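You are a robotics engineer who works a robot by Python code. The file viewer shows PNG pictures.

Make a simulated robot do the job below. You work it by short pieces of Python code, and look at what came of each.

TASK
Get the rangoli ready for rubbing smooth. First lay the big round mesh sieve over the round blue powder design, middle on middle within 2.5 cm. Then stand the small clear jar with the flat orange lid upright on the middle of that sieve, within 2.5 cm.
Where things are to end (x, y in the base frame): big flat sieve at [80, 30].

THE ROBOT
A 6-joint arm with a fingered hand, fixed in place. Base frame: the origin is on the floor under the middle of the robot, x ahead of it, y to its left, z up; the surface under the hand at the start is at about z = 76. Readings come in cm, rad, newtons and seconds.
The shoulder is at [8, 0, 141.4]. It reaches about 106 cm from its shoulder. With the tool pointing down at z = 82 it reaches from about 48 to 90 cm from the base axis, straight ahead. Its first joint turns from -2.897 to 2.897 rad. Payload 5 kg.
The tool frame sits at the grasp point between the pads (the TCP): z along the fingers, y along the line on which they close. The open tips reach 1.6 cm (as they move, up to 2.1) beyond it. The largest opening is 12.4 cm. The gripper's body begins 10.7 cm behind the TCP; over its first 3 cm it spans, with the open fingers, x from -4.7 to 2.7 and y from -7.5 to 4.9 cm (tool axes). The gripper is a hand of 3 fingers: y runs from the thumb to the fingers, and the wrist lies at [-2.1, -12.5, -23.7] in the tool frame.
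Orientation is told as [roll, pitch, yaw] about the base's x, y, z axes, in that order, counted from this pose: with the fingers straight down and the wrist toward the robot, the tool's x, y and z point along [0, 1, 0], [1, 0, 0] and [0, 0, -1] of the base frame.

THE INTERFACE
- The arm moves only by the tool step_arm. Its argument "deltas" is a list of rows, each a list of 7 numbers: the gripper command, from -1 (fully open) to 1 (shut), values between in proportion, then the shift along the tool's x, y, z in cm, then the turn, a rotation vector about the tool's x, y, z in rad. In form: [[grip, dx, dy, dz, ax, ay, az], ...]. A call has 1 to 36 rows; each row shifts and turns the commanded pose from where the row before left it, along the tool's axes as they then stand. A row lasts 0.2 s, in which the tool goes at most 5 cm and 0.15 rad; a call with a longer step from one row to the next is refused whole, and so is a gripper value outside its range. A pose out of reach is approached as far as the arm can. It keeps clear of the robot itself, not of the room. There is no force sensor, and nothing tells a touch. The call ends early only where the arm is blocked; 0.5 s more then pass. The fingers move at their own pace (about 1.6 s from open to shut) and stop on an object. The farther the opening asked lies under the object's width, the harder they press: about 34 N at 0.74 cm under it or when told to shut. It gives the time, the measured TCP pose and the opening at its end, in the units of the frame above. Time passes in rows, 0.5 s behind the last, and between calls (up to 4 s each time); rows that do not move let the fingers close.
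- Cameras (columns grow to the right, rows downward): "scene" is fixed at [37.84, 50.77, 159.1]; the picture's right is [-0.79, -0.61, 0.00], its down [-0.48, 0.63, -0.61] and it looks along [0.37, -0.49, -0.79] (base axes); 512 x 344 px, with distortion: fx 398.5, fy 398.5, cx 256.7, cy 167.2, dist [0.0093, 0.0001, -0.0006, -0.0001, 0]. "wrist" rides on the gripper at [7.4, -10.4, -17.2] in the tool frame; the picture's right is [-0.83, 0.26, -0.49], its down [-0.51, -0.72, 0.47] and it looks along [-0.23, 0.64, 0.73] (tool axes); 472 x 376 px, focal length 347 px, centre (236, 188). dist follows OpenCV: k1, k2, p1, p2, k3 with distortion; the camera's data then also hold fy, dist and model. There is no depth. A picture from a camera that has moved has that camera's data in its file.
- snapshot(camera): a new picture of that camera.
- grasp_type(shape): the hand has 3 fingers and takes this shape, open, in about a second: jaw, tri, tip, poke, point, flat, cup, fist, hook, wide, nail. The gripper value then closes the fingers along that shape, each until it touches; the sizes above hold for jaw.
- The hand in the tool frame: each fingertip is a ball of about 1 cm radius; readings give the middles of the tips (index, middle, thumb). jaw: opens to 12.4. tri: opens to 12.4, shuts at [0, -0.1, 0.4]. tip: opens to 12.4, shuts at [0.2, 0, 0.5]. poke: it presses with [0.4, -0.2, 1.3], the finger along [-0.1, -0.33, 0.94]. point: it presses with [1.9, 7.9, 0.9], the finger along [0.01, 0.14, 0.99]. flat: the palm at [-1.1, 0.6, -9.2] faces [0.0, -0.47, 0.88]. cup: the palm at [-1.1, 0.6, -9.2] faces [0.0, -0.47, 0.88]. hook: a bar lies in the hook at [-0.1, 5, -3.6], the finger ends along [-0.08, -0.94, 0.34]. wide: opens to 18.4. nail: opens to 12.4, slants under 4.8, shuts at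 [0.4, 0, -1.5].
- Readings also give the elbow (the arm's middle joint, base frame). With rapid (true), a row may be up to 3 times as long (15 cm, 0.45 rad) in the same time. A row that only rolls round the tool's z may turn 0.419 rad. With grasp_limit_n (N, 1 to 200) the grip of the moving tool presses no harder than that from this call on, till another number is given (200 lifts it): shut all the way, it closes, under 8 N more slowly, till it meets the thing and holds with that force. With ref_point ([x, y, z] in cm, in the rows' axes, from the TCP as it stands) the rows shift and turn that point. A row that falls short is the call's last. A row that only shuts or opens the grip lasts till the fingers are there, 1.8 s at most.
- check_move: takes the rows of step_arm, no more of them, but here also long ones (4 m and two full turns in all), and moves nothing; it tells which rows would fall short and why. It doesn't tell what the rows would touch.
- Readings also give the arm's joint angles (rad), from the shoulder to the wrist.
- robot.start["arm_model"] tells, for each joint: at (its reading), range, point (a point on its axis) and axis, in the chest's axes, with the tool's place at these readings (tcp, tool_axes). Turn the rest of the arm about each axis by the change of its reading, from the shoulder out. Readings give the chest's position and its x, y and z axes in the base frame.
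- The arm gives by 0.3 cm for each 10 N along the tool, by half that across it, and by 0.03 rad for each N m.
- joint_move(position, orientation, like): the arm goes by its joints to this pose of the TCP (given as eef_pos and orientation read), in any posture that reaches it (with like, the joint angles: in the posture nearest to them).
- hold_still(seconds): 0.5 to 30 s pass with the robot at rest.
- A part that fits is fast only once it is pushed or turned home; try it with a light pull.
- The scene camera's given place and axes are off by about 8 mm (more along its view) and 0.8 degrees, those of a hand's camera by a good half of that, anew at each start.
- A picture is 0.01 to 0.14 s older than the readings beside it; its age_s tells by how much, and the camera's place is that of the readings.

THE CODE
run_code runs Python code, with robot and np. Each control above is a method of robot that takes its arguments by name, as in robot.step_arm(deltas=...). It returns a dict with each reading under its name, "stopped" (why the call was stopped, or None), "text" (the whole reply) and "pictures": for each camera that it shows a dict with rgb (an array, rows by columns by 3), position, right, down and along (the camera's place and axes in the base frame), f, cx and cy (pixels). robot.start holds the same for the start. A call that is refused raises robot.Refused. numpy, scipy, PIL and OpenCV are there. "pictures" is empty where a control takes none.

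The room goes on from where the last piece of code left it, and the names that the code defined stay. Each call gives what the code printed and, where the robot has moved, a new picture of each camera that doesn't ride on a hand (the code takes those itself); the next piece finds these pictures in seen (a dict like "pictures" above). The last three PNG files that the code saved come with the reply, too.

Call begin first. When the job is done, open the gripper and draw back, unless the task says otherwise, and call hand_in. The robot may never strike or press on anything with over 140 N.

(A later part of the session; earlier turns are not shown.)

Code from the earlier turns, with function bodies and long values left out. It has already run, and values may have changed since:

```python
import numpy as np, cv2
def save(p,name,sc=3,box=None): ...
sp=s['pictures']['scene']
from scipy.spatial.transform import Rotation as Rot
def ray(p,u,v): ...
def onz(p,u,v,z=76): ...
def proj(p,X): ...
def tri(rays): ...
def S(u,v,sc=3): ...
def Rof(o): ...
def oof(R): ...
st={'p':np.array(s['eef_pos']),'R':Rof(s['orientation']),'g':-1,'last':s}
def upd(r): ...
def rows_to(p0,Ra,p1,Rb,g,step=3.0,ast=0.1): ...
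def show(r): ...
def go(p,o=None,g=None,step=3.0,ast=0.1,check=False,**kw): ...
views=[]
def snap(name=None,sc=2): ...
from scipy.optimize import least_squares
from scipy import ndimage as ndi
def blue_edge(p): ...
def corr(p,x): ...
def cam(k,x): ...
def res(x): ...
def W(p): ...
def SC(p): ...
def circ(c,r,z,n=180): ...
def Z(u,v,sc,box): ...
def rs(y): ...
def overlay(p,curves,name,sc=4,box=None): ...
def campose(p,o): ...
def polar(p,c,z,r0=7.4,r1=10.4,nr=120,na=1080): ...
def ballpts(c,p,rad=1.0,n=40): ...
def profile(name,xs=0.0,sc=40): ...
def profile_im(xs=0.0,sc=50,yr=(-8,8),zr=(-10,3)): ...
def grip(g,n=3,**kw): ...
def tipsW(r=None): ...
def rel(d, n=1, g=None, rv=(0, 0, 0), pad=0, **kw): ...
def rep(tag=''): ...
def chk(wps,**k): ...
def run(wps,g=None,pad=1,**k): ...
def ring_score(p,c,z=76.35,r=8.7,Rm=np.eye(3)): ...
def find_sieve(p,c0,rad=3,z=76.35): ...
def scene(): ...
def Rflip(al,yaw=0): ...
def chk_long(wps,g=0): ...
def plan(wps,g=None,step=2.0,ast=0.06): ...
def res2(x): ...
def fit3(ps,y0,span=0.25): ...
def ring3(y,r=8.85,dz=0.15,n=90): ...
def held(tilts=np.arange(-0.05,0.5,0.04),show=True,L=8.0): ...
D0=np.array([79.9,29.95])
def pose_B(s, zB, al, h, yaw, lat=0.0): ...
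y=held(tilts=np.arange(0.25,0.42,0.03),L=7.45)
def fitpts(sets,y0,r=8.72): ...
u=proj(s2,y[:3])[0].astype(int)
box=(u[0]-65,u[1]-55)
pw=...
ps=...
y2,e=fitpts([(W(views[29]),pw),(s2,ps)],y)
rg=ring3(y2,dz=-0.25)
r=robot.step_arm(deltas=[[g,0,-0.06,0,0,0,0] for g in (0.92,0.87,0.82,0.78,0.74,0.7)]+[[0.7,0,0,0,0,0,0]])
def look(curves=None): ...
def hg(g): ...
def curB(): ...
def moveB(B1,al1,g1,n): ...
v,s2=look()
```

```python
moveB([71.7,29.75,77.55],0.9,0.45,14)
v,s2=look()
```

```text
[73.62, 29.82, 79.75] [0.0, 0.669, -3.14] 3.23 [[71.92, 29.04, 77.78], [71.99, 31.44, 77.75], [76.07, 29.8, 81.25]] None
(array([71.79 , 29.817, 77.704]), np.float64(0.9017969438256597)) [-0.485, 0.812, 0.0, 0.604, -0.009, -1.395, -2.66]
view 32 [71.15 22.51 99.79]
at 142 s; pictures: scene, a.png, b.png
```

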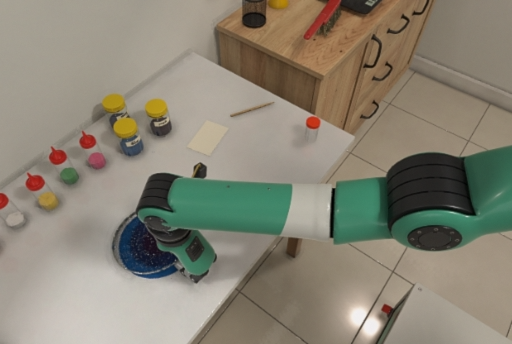

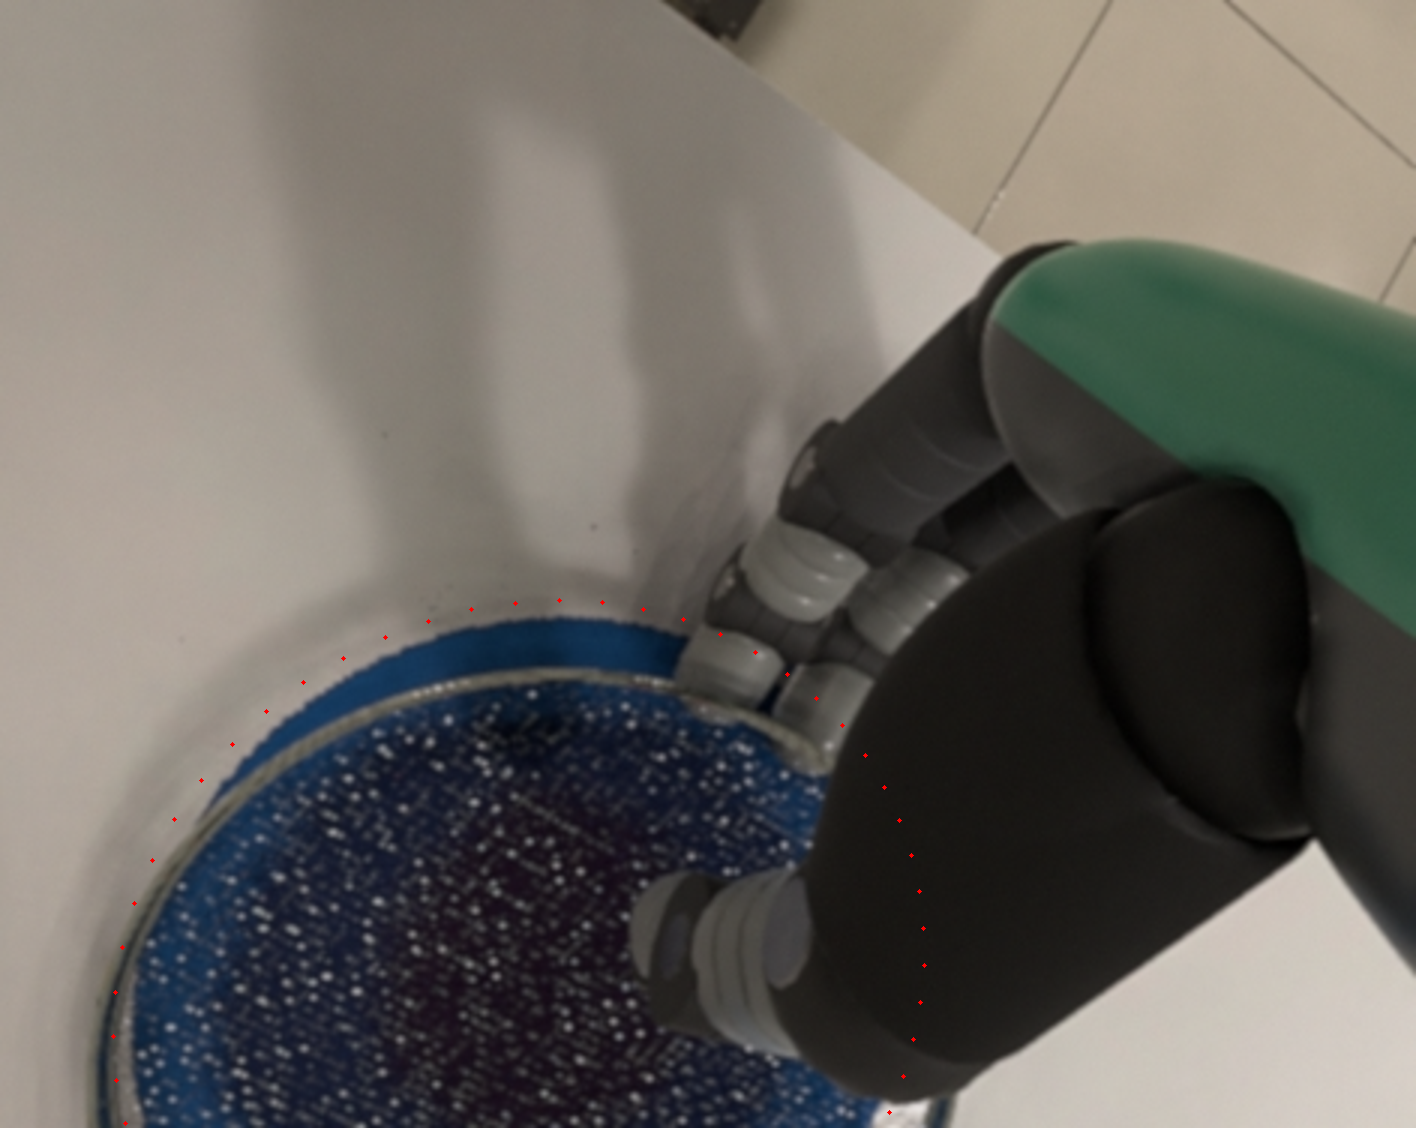

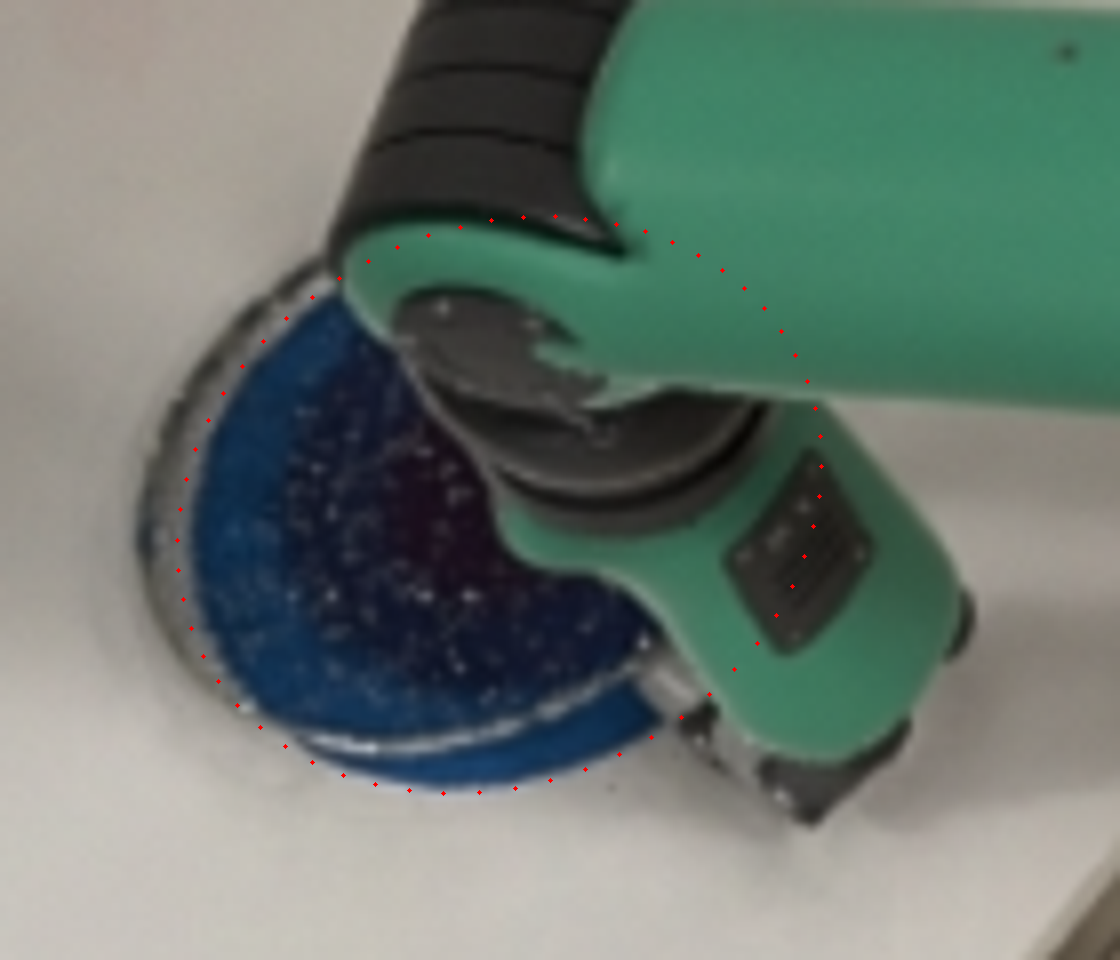

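```python
rel([-0.25,0,-0.35],4,pad=1); rep()
rel([-1.6,0,0],16,pad=1); rep()
v,s2=look()
```

```text
[73.41, 29.9, 79.29] [0.0, 0.667, -3.14] 3.23 [[71.71, 29.12, 77.33], [71.77, 31.52, 77.29], [75.86, 29.88, 80.79]] None
 [71.67, 29.87, 79.25] [0.0, 0.669, -3.14] 3.23 [[69.97, 29.09, 77.28], [70.04, 31.49, 77.25], [74.12, 29.85, 80.75]] None
view 33 [69.4  22.52 99.31]
at 147 s; pictures: scene, a.png, b.png
```

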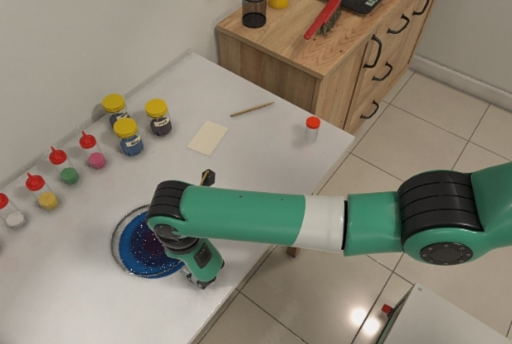

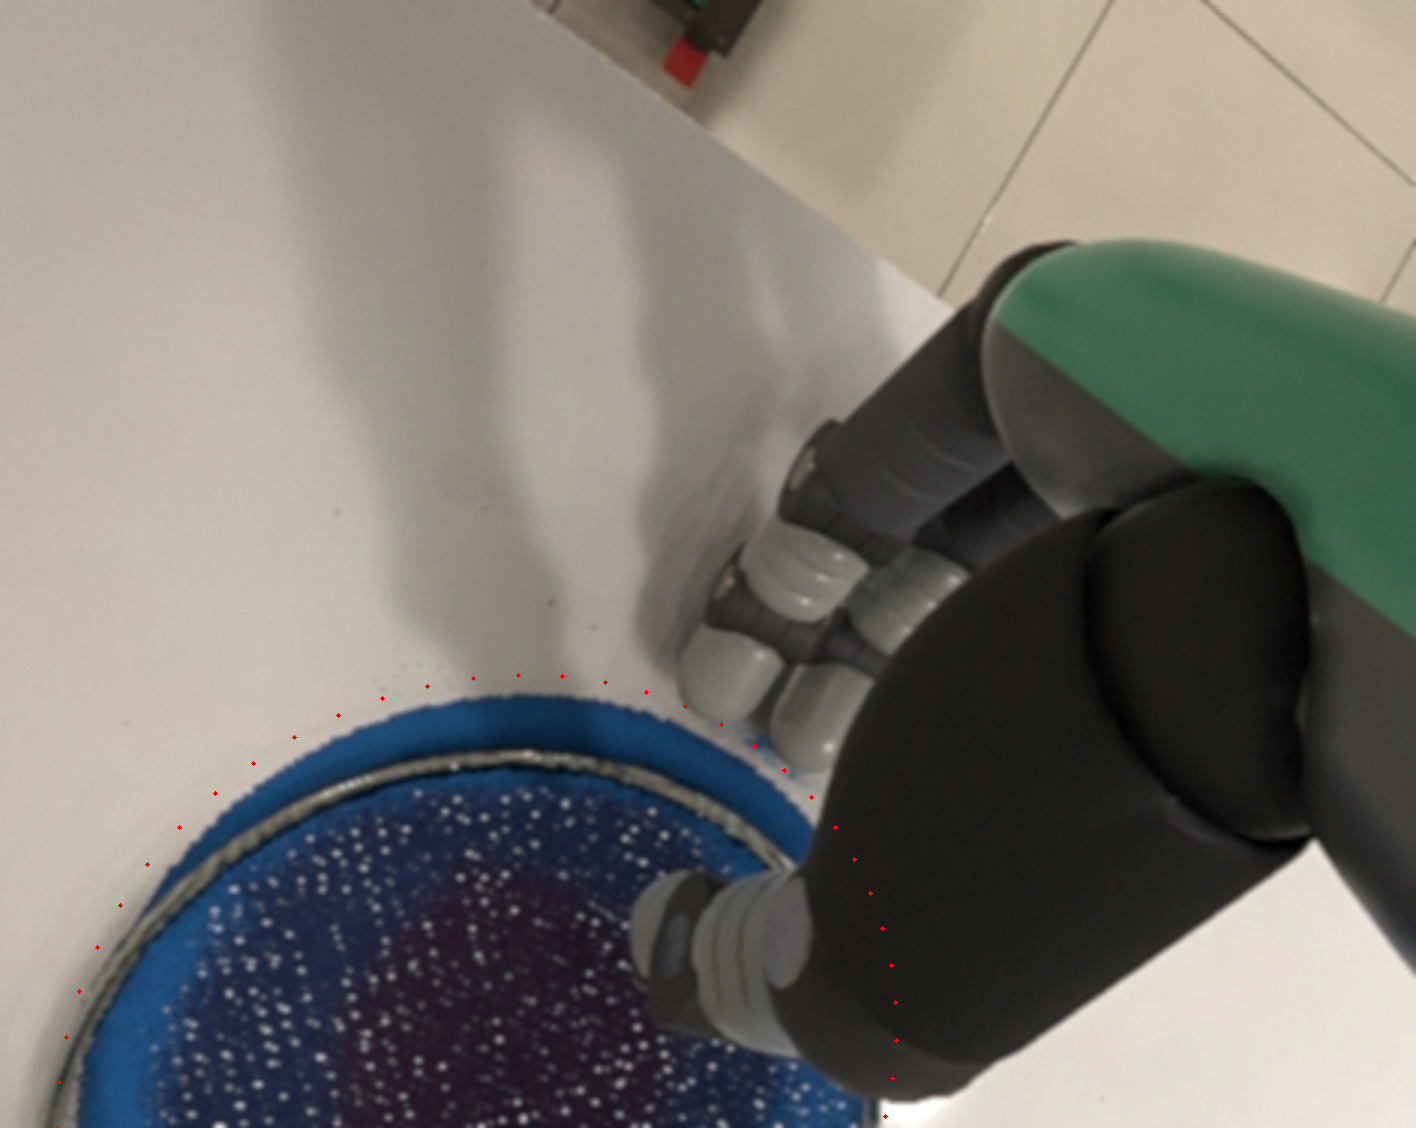

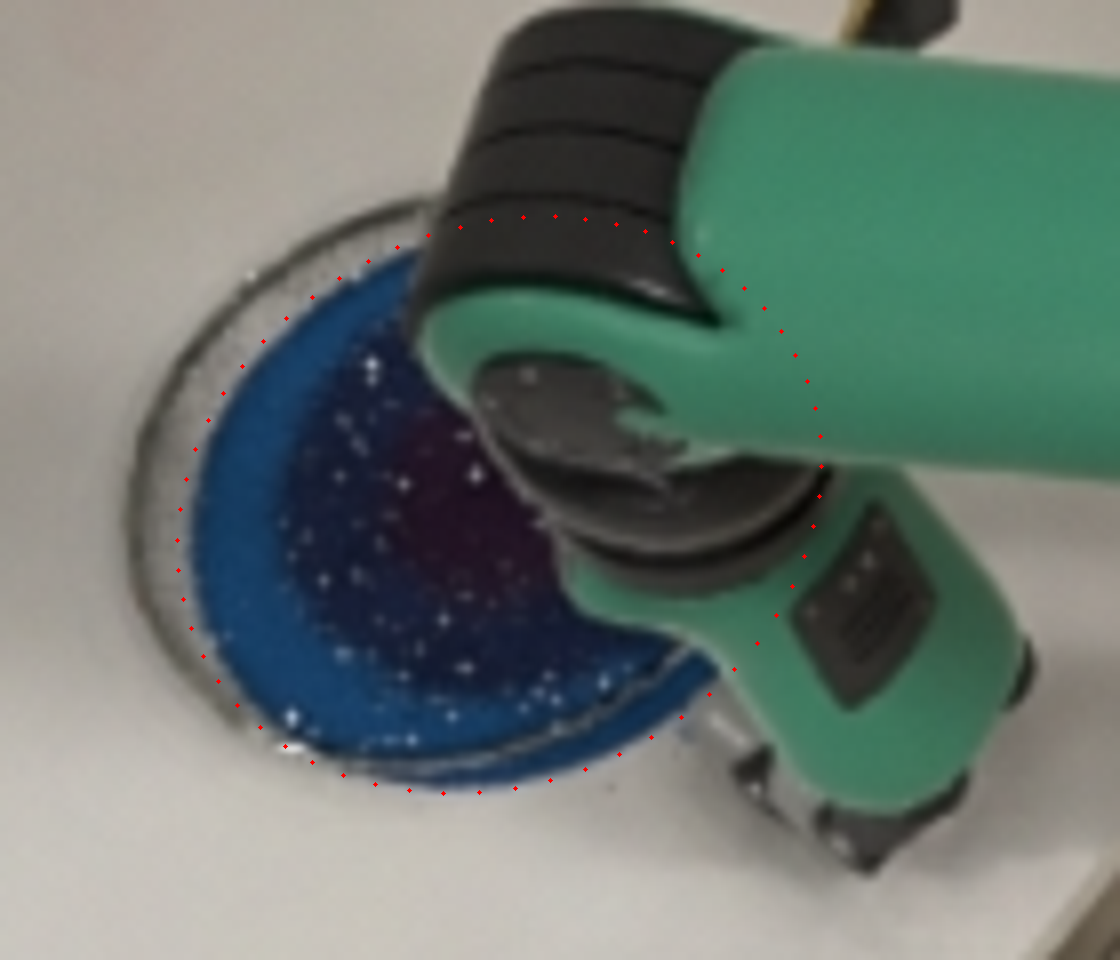

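```python
run([([70,29.8,84],Rflip(0.85)),([68,24,93],Rflip(0.45))],step=1.5)
v=W(snap()); 
run([([66,12,95],Rflip(0.35))],step=2.5)
s2=scene()
save(s2,'b.png',8,(95,185,215,295)); save(v,'a.png',3)
```

```text
[67.98, 23.8, 92.95] [-0.009, 1.115, 3.142] 3.23 [[67.3, 23.02, 90.44], [67.36, 25.42, 90.45], [69.54, 23.78, 95.36]] None
q [-0.529, 0.3, 0.0, 1.702, -0.227, -1.587, -2.667]
view 34 [ 57.32  16.34 110.12]
 [65.99, 11.94, 95.03] [0.007, 1.222, -3.142] 3.23 [[65.57, 11.16, 92.47], [65.67, 13.56, 92.47], [67.28, 11.92, 97.59]] None
q [-0.344, 0.106, 0.0, 1.97, -0.19, -1.531, -2.838]
at 151 s; pictures: scene, b.png, a.png
```

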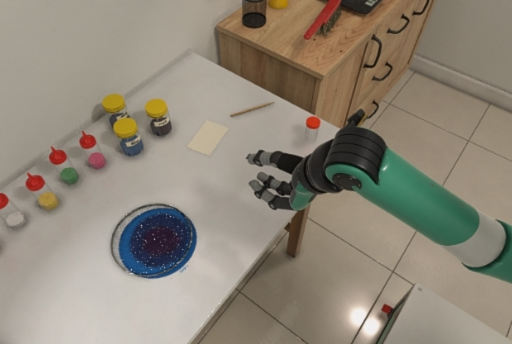

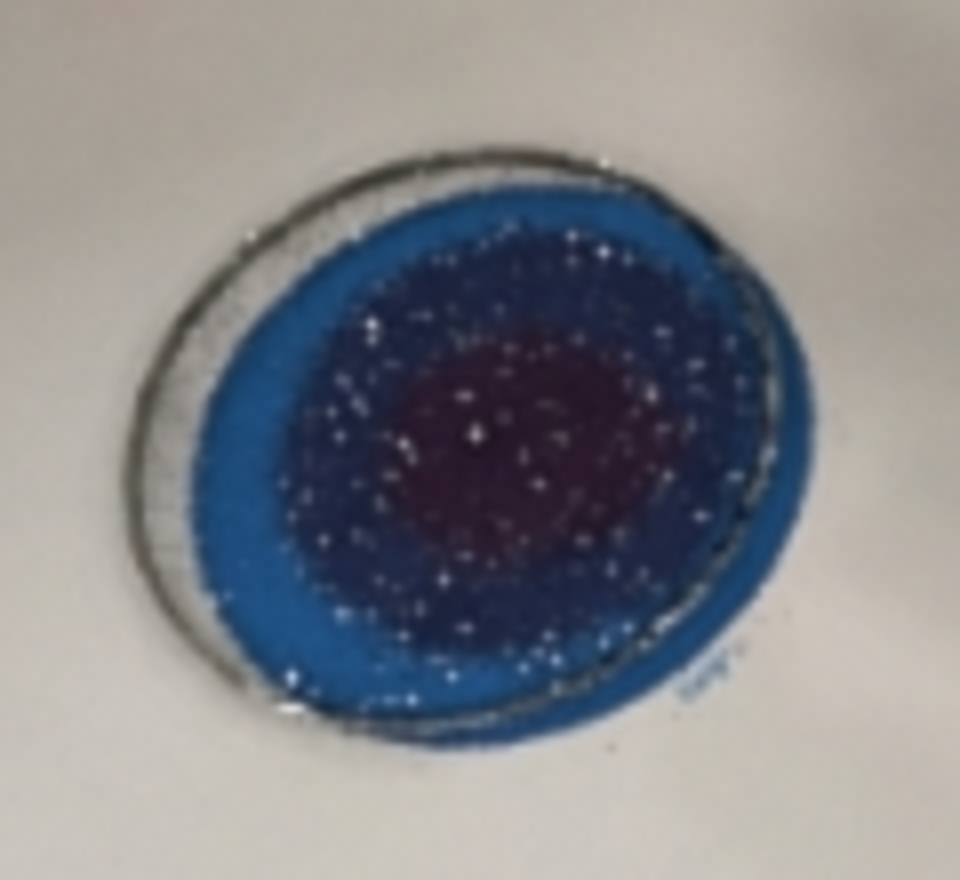

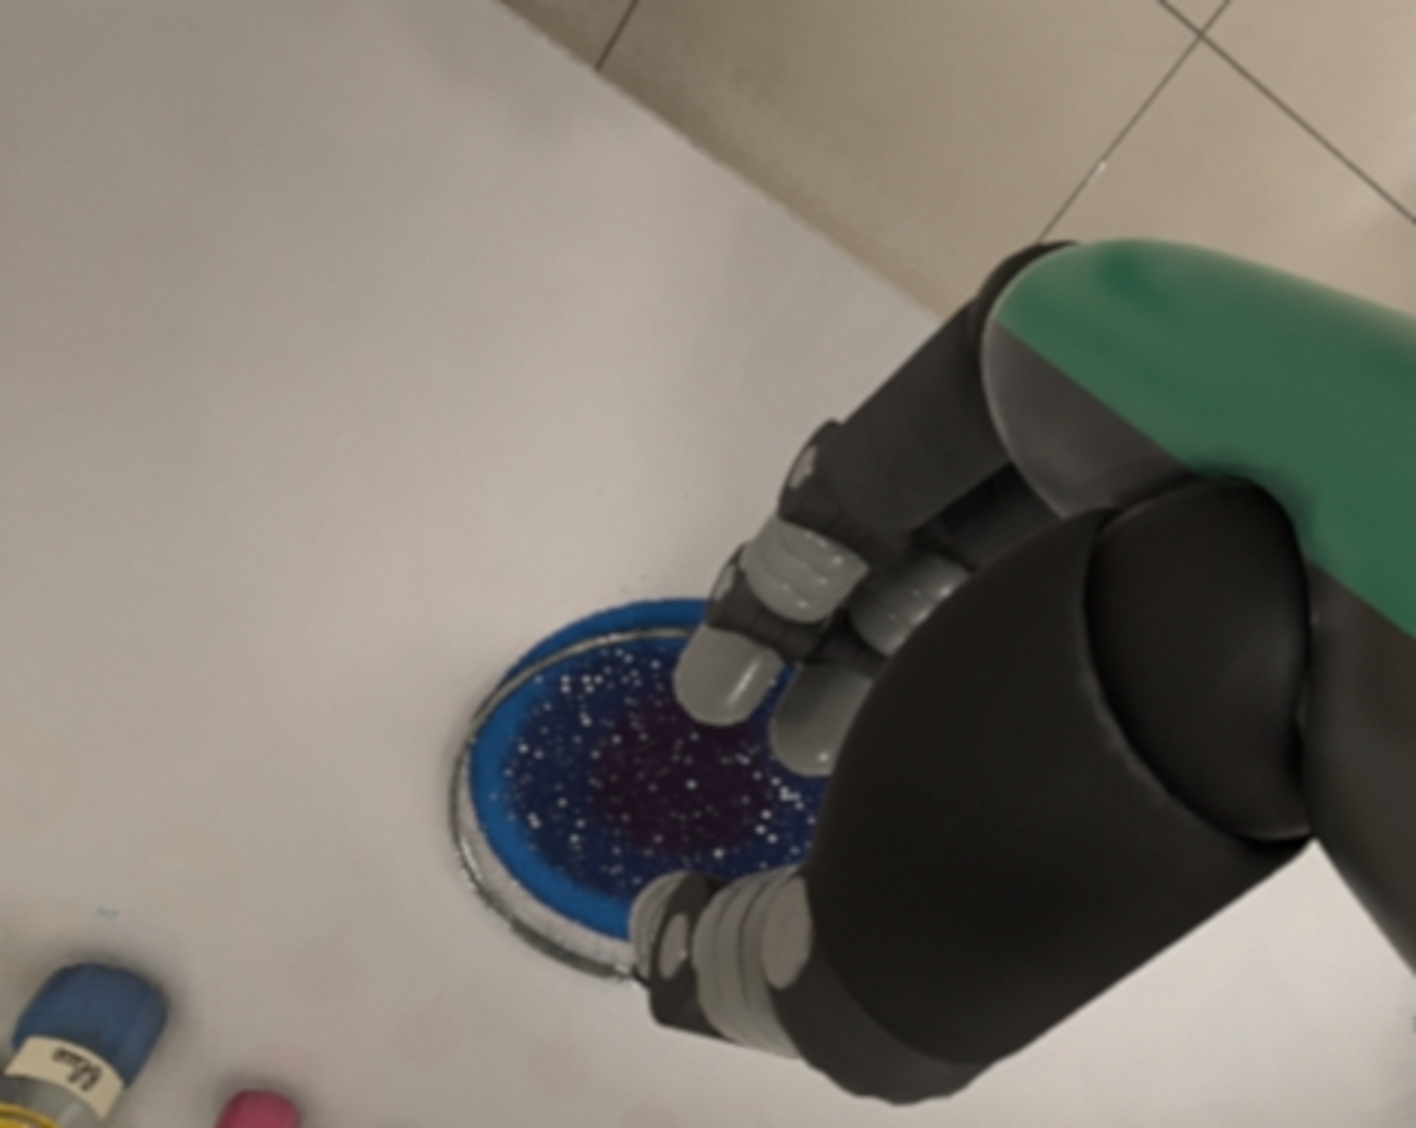

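```python
def fitc(P):
    o=least_squares(lambda c:np.linalg.norm(P[:,:2]-c[:2],axis=1)-c[2],[80,30,8.7]); return o.x
ps=[Z(a,b,8,(95,185)) for a,b in [(134,480),(160,360),(250,248),(360,181),(490,155),(620,178),(715,243),(768,340),(768,450),(720,570),(640,650),(540,704),(420,728),(290,708),(200,650),(150,570)]]
print('sieve scene',fitc(np.array([onz(s2,*q,76.3) for q in ps])))
pb=[Z(a,b,8,(95,185)) for a,b in [(191,490),(220,370),(310,265),(430,201),(550,185),(790,320),(817,430),(790,550),(700,660),(580,727),(460,748),(215,610)]]
print('design scene',fitc(np.array([onz(s2,*q,76.05) for q in pb])))
pw=[S(a,b,3) for a,b in [(690,632),(610,638),(540,667),(480,720),(455,800),(475,880),(530,937),(610,973)]]
print('sieve wrist',fitc(np.array([onz(v,*q,76.3) for q in pw])))
pw=[S(a,b,3) for a,b in [(100,980),(200,872),(330,798),(440,763),(530,757),(640,775),(740,828),(780,865),(55,1100),(872,1115)]]
print('sieve wrist33',fitc(np.array([onz(W(views[33]),*q,76.3) for q in pw])))
pw=[S(a,b,3) for a,b in [(200,838),(300,762),(420,710),(530,695),(640,712),(740,760),(810,825),(78,1100)]]
print('design wrist33',fitc(np.array([onz(W(views[33]),*q,76.05) for q in pw])))
```

```text
sieve scene [81.402 30.221  8.829]
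design scene [79.922 29.86   8.646]
sieve wrist [81.751 30.392  8.81 ]
sieve wrist33 [81.55  30.389  8.723]
design wrist33 [80.11  30.107  8.549]
at 151 s; pictures: none, as the robot has not moved
```

```python
SV=np.array([81.45,30.27])
run([([66,10,97],Rot.from_euler('x',-1.5).as_matrix()@Rof([0,-0.9,0])),([66,8,97],[0,-0.55,0])],step=3,ast=0.12)
run([([65,-5,95],[0,0,0]),([62,-20,91],[0,0,0])],g=-0.3,step=3,ast=0.1)
v1=W(snap('a.png',3))
run([([69.6,-16.8,90],[0,0,0])],step=2)
v2=W(snap('b.png',3))
```

```text
[66.11, 8.15, 96.92] [0.006, -0.548, -0.002] 3.23 [[68.54, 8.93, 97.83], [68.55, 6.53, 97.75], [63.85, 8.18, 95.15]] None
q [-0.169, -0.089, 0.0, 2.072, -0.216, -0.805, 0.216]
 [62.02, -19.91, 91.17] [0.002, -0.006, 0.001] 7.93 [[66.97, -19.12, 90.67], [67.03, -21.48, 90.66], [56.94, -19.94, 90.77]] None
q [0.49, 0.206, 0.0, 1.838, 0.293, -1.457, -0.436]
view 35 [ 51.55 -12.63 108.31]
 [69.52, -17.0, 90.09] [-0.004, 0.004, -0.001] 7.93 [[74.47, -16.23, 89.54], [74.53, -18.59, 89.54], [64.44, -17.03, 89.74]] None
q [0.37, 0.33, 0.0, 1.634, 0.22, -1.36, -0.351]
view 36 [ 59.29  -9.48 107.38]
at 162 s; pictures: scene, a.png, b.png
```

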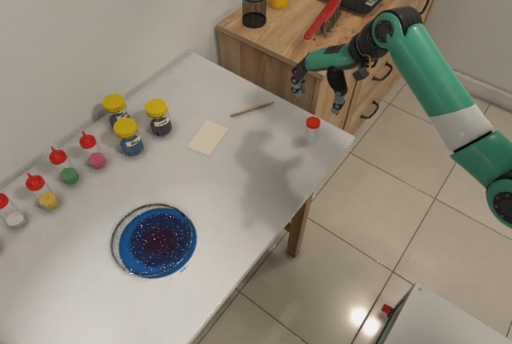

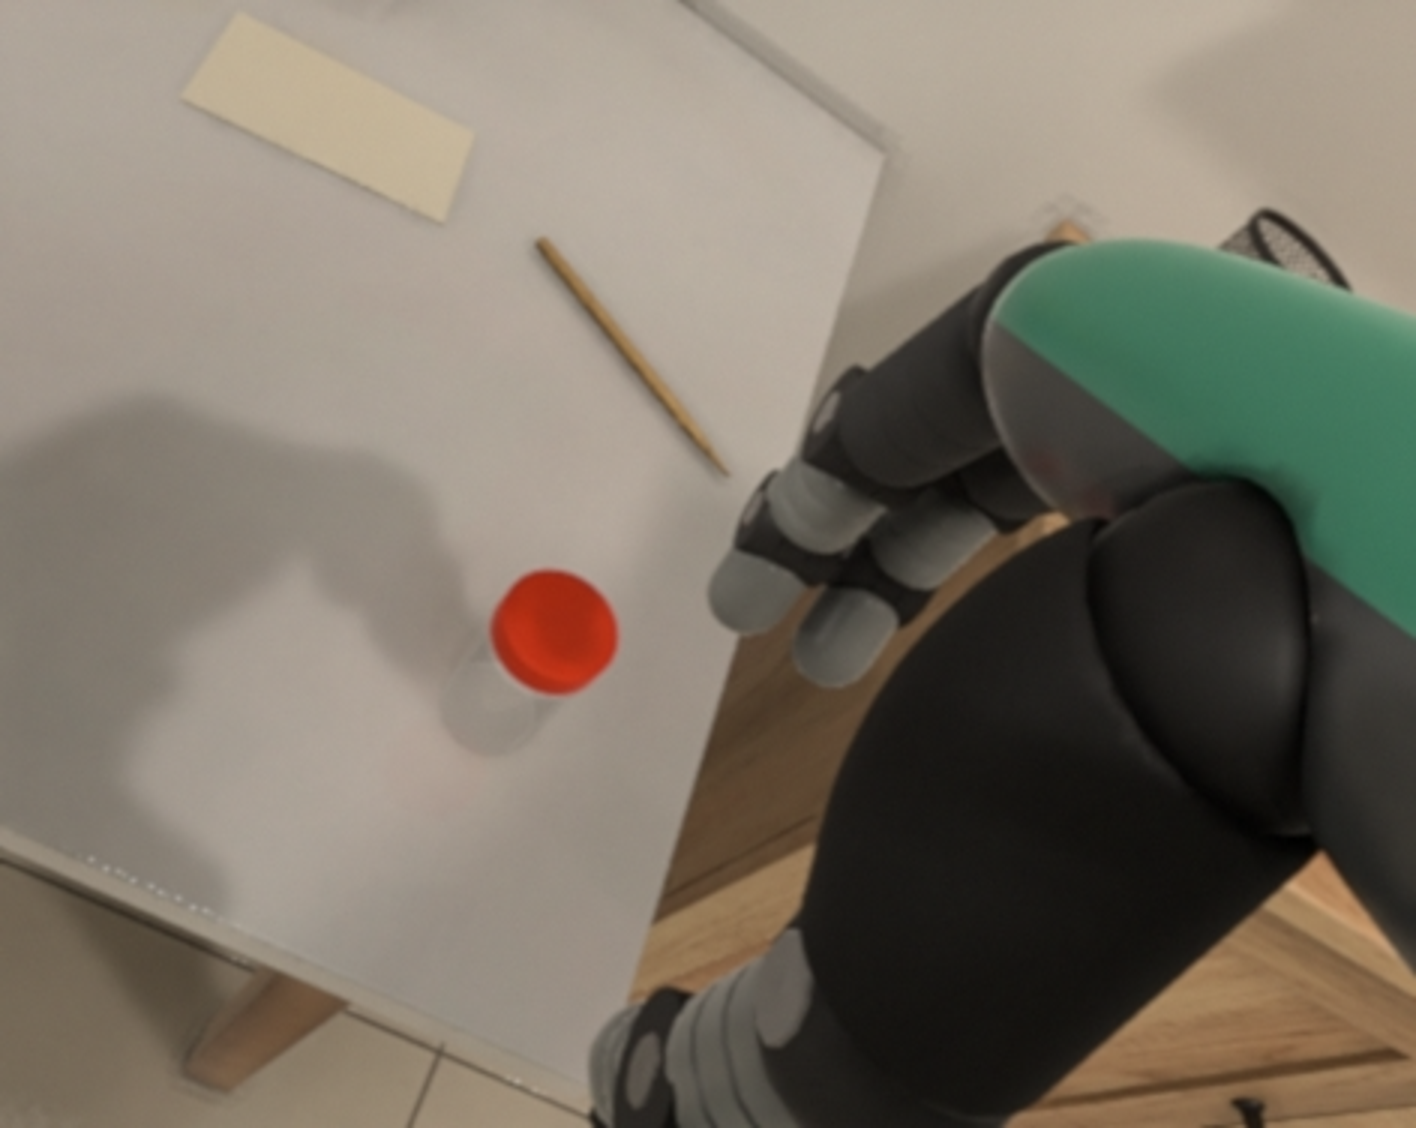

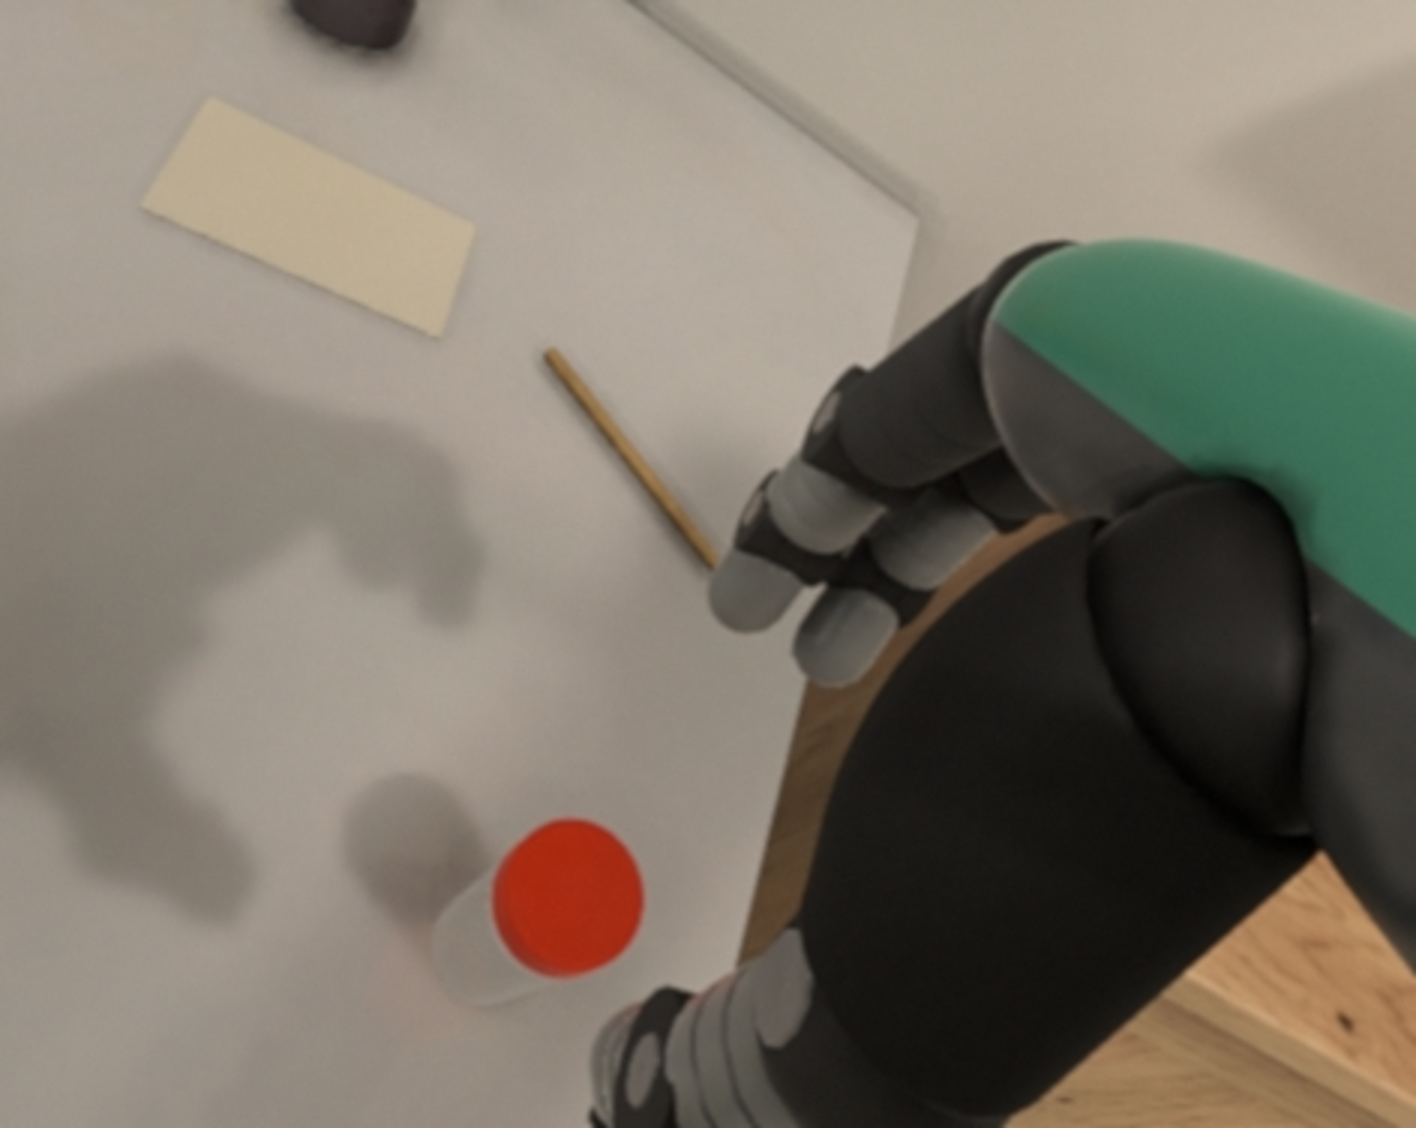

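```python
def lid_blob(p,near):
    im=p['rgb'].astype(float); sc_=im[...,0]-0.5*(im[...,1]+im[...,2])
    m=sc_>75; lab,n=ndi.label(m); u=proj(p,near)[0]
    cs=ndi.center_of_mass(m,lab,range(1,n+1)); sz=ndi.sum(m,lab,range(1,n+1))
    k=np.argmin([np.hypot(c[1]-u[0],c[0]-u[1])+(1e3 if s_<30 else 0) for c,s_ in zip(cs,sz)])
    return np.array([cs[k][1],cs[k][0]]),sz[k]
def lid_fit(ps,near):
    bl_=[lid_blob(p,near) for p in ps]
    def f(y):
        out=[]
        for p,(c,a) in zip(ps,bl_):
            h=cv2.convexHull(proj(p,np.vstack([circ(y,y[3],y[2],60),circ(y,y[3],y[2]-y[4],60)])).astype(np.float32)*1); M=cv2.moments(h)
            out+= [M['m10']/M['m00']-c[0],M['m01']/M['m00']-c[1],np.sqrt(M['m00'])-np.sqrt(a)]
        return np.array(out+[(y[4]-1)/0.5])
    o=least_squares(f,[*near,1.9,1.0],diff_step=None,jac=lambda y:np.array([(f(y+0.02*e)-f(y-0.02*e))/0.04 for e in np.eye(5)]).T); return o.x,np.round(o.fun,1)
J,e=lid_fit([v1,v2,W(views[0]),W(views[4]),W(views[5]),SC(sp)],[69.6,-17,82.3]); print(J,e)
overlay(v2,[circ(J,J[3],J[2],30),circ(J,J[3]-0.15,76.0,30)],'a.png',8,(125,255,235,355))
for yw in (0,0.3):
    chk_long([([69.6,-16.7,80],[0,0,0]),([69.6,-16.7,88],[0,0,0]),([81.3,30.5,86],[0,0,yw]),([81.3,30.5,80],[0,0,yw]),([81.3,30.5,92],[0,0,yw])])
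```

```text
[ 69.67  -17.012  82.534   1.786   1.182] [-0.  -0.9  0.7  0.5  1.1  0.5 -0.2 -0.5 -0.7  0.4  0.1 -0.6 -0.7  0.3
 -0.2  0.3  0.3  0.3  0.4]
every row is in reach
fingertips at the last pose, as now bent (base frame): [[86.4, 31.3, 91.3], [86.4, 28.9, 91.3], [76.3, 30.5, 91.4]]
every row is in reach
fingertips at the last pose, as now bent (base frame): [[85.9, 32.8, 91.3], [86.6, 30.5, 91.3], [76.5, 29.0, 91.4]]
at 162 s; pictures: scene, a.png
```

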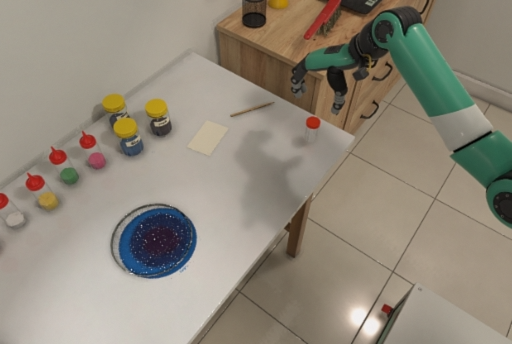

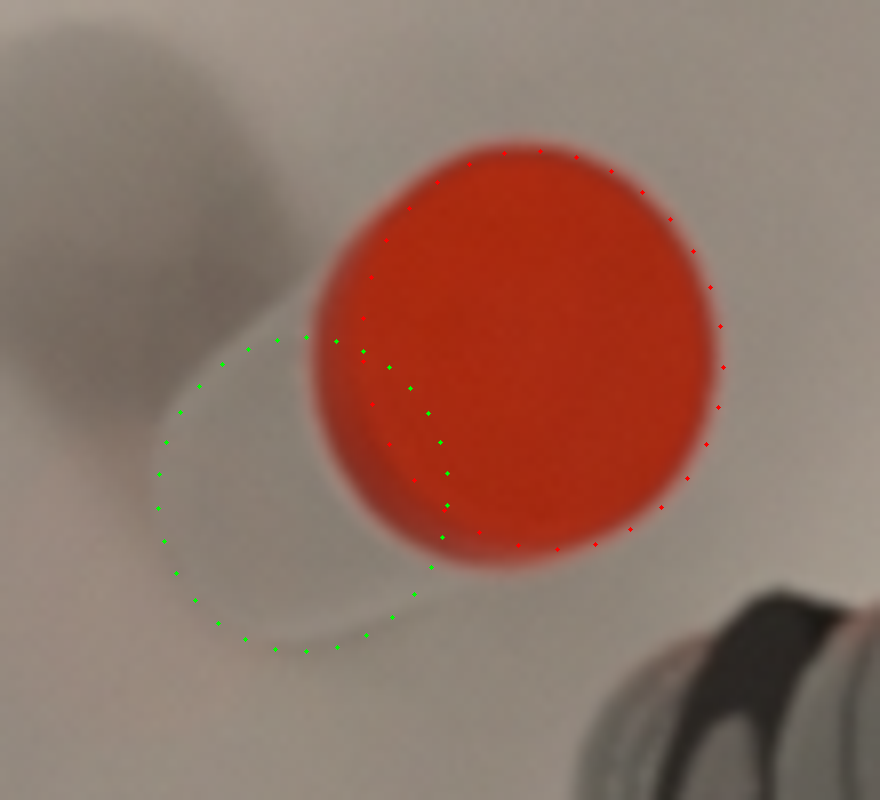

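```python
run([([69.7,-16.68,86],[0,0,0]),([69.7,-16.68,80.1],[0,0,0])],step=1.0)
e=np.array([69.7,-16.68,80.1])-st['p']; print(e)
if np.abs(e).max()>0.15: rel(e*0.7,1,pad=1); rep()
v=W(snap()); overlay(v,[circ(J,J[3],J[2],30),circ(J,J[3]-0.1,76.0,30)],'a.png',3)
```

```text
[69.72, -16.76, 79.93] [-0.004, 0.002, -0.001] 7.93 [[74.67, -15.99, 79.39], [74.73, -18.35, 79.39], [64.64, -16.79, 79.57]] None
q [0.363, 0.29, 0.0, 1.415, 0.237, -1.103, -0.407]
[-0.02  0.08  0.17]
 [69.6, -16.63, 80.09] [-0.004, 0.002, -0.001] 7.93 [[74.55, -15.86, 79.55], [74.61, -18.22, 79.55], [64.52, -16.66, 79.73]] None
view 37 [59.33 -9.07 97.25]
at 165 s; pictures: scene, a.png
```

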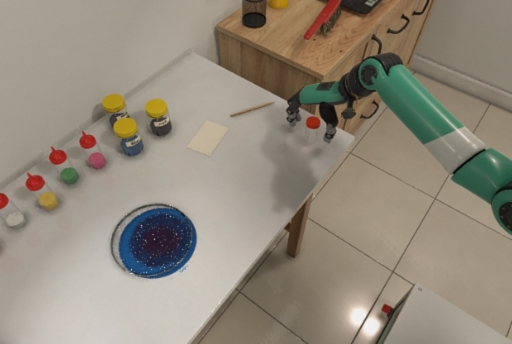

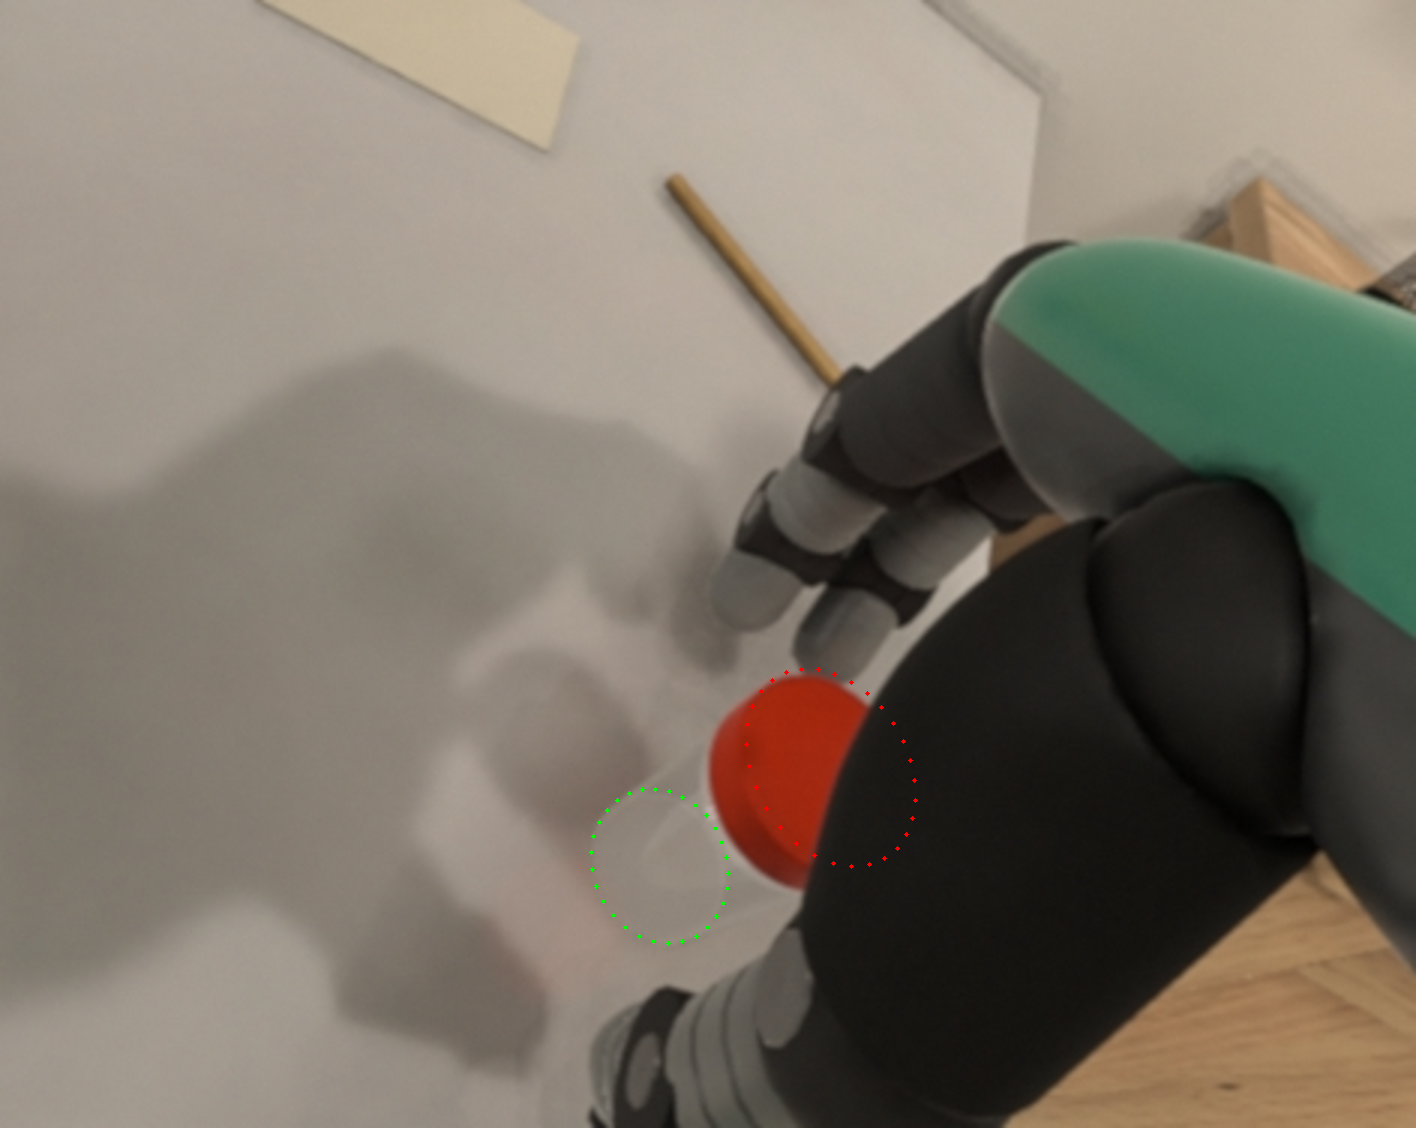

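```python
grip(0.15,2,grasp_limit_n=10)
r=robot.step_arm(deltas=[[g,0,0,0,0,0,0] for g in (0.25,0.33,0.4,0.47,0.55,1,1,1)],grasp_limit_n=10); st['g']=1; upd(r); rep(); print(r['fingertips'])
r=robot.hold_still(seconds=0.7); upd(r); rep()
zg=st['p'][2]
va=W(snap()); overlay(va,[circ(J,J[3],J[2],30),circ(J,J[3]-0.1,76.0,30)],'a.png',6,(170,160,330,340))
p0=st['p'].copy(); Rj=st['R'].copy()
rel([0,0,3],6,pad=1); rep()
vb=W(snap()); d=st['p']-p0; overlay(vb,[circ(J,J[3],J[2],30)+d,circ(J,J[3]-0.1,76.0,30)+d],'b.png',6,(170,160,330,340))
```

```text
0.15 5.23 [[0.81, 3.5, 0.51], [-1.63, 3.58, 0.47], [-0.03, -3.67, 0.29]] [69.6, -16.62, 80.09] [-0.004, 0.002, -0.001] None
 [69.6, -16.62, 80.09] [-0.004, 0.002, -0.001] 2.73 [[71.73, -15.81, 79.58], [72.03, -18.13, 79.74], [67.28, -16.61, 79.84]] None
[[0.81, 2.13, 0.5], [-1.51, 2.43, 0.35], [0.01, -2.32, 0.25]]
 [69.6, -16.62, 80.08] [-0.004, 0.002, -0.001] 2.78 [[71.73, -15.81, 79.57], [72.03, -18.13, 79.73], [67.28, -16.61, 79.83]] None
view 38 [59.33 -9.07 97.25]
 [69.58, -16.61, 83.2] [-0.004, 0.001, -0.001] 2.78 [[71.71, -15.8, 82.69], [72.01, -18.12, 82.85], [67.26, -16.6, 82.95]] None
view 39 [ 59.26  -9.08 100.53]
at 173 s; pictures: scene, a.png, b.png
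```

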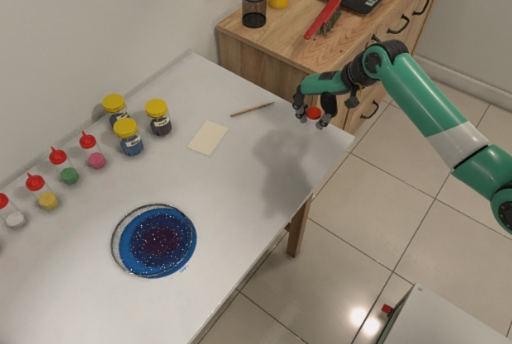

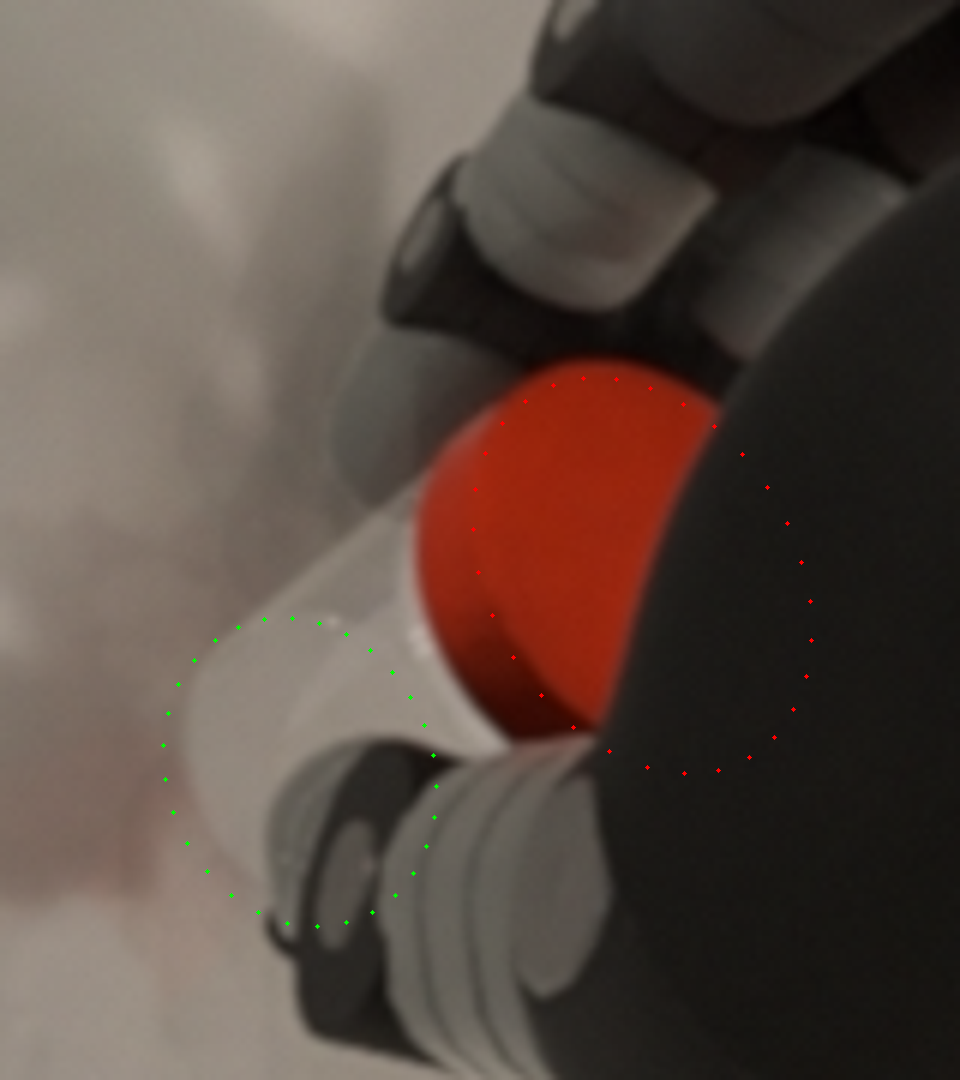

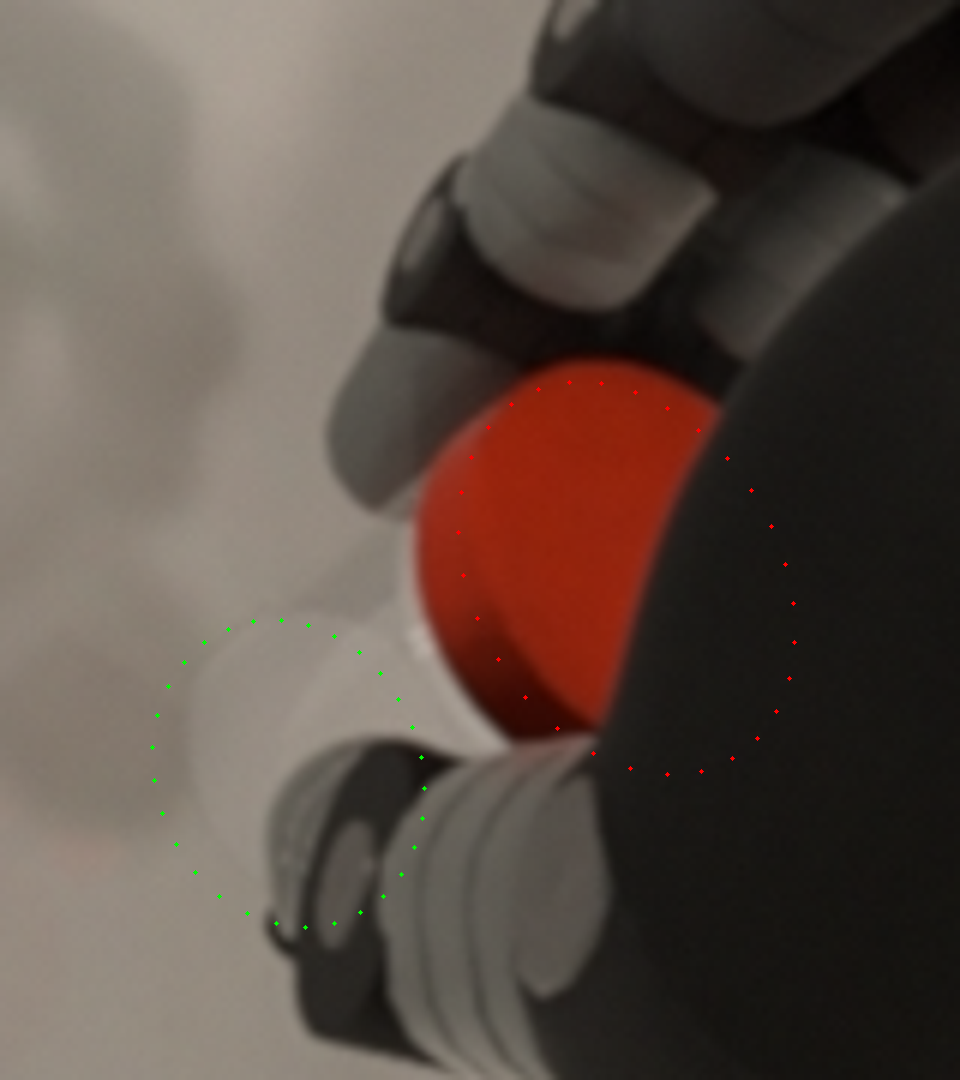

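```python
run([([69.6,-16.6,88],[0,0,0]),([81.25,30.55,88],[0,0,0])],step=2.0)
run([([81.25,30.55,82.2],[0,0,0])],step=0.8)
d=st['p']-p0
vb=W(snap()); overlay(vb,[circ(J,J[3],J[2],30)+d,circ(J,J[3]-0.1,76.0,30)+d,circ(SV,8.75,76.3,90),circ(SV,1.7,76.1,30)],'a.png',3)
s2=scene(); overlay(s2,[circ(SV,8.75,76.3,45),circ(J,J[3],J[2],16)+d],'b.png',8,(95,175,235,295))
print('jar at',J[:2]+d[:2])
```

```text
[81.39, 30.54, 88.23] [0.005, -0.002, -0.001] 2.42 [[83.4, 31.45, 87.74], [83.77, 29.0, 87.7], [79.15, 30.6, 87.95]] None
q [-0.436, 0.716, 0.0, 0.941, -0.291, -1.075, 0.499]
 [81.26, 30.63, 82.04] [0.005, -0.002, -0.001] 2.44 [[83.27, 31.54, 81.55], [83.64, 29.09, 81.51], [79.02, 30.69, 81.76]] None
q [-0.438, 0.74, 0.0, 0.731, -0.328, -0.899, 0.569]
view 40 [70.97 37.95 99.37]
jar at [81.33  30.238]
at 181 s; pictures: scene, a.png, b.png
```

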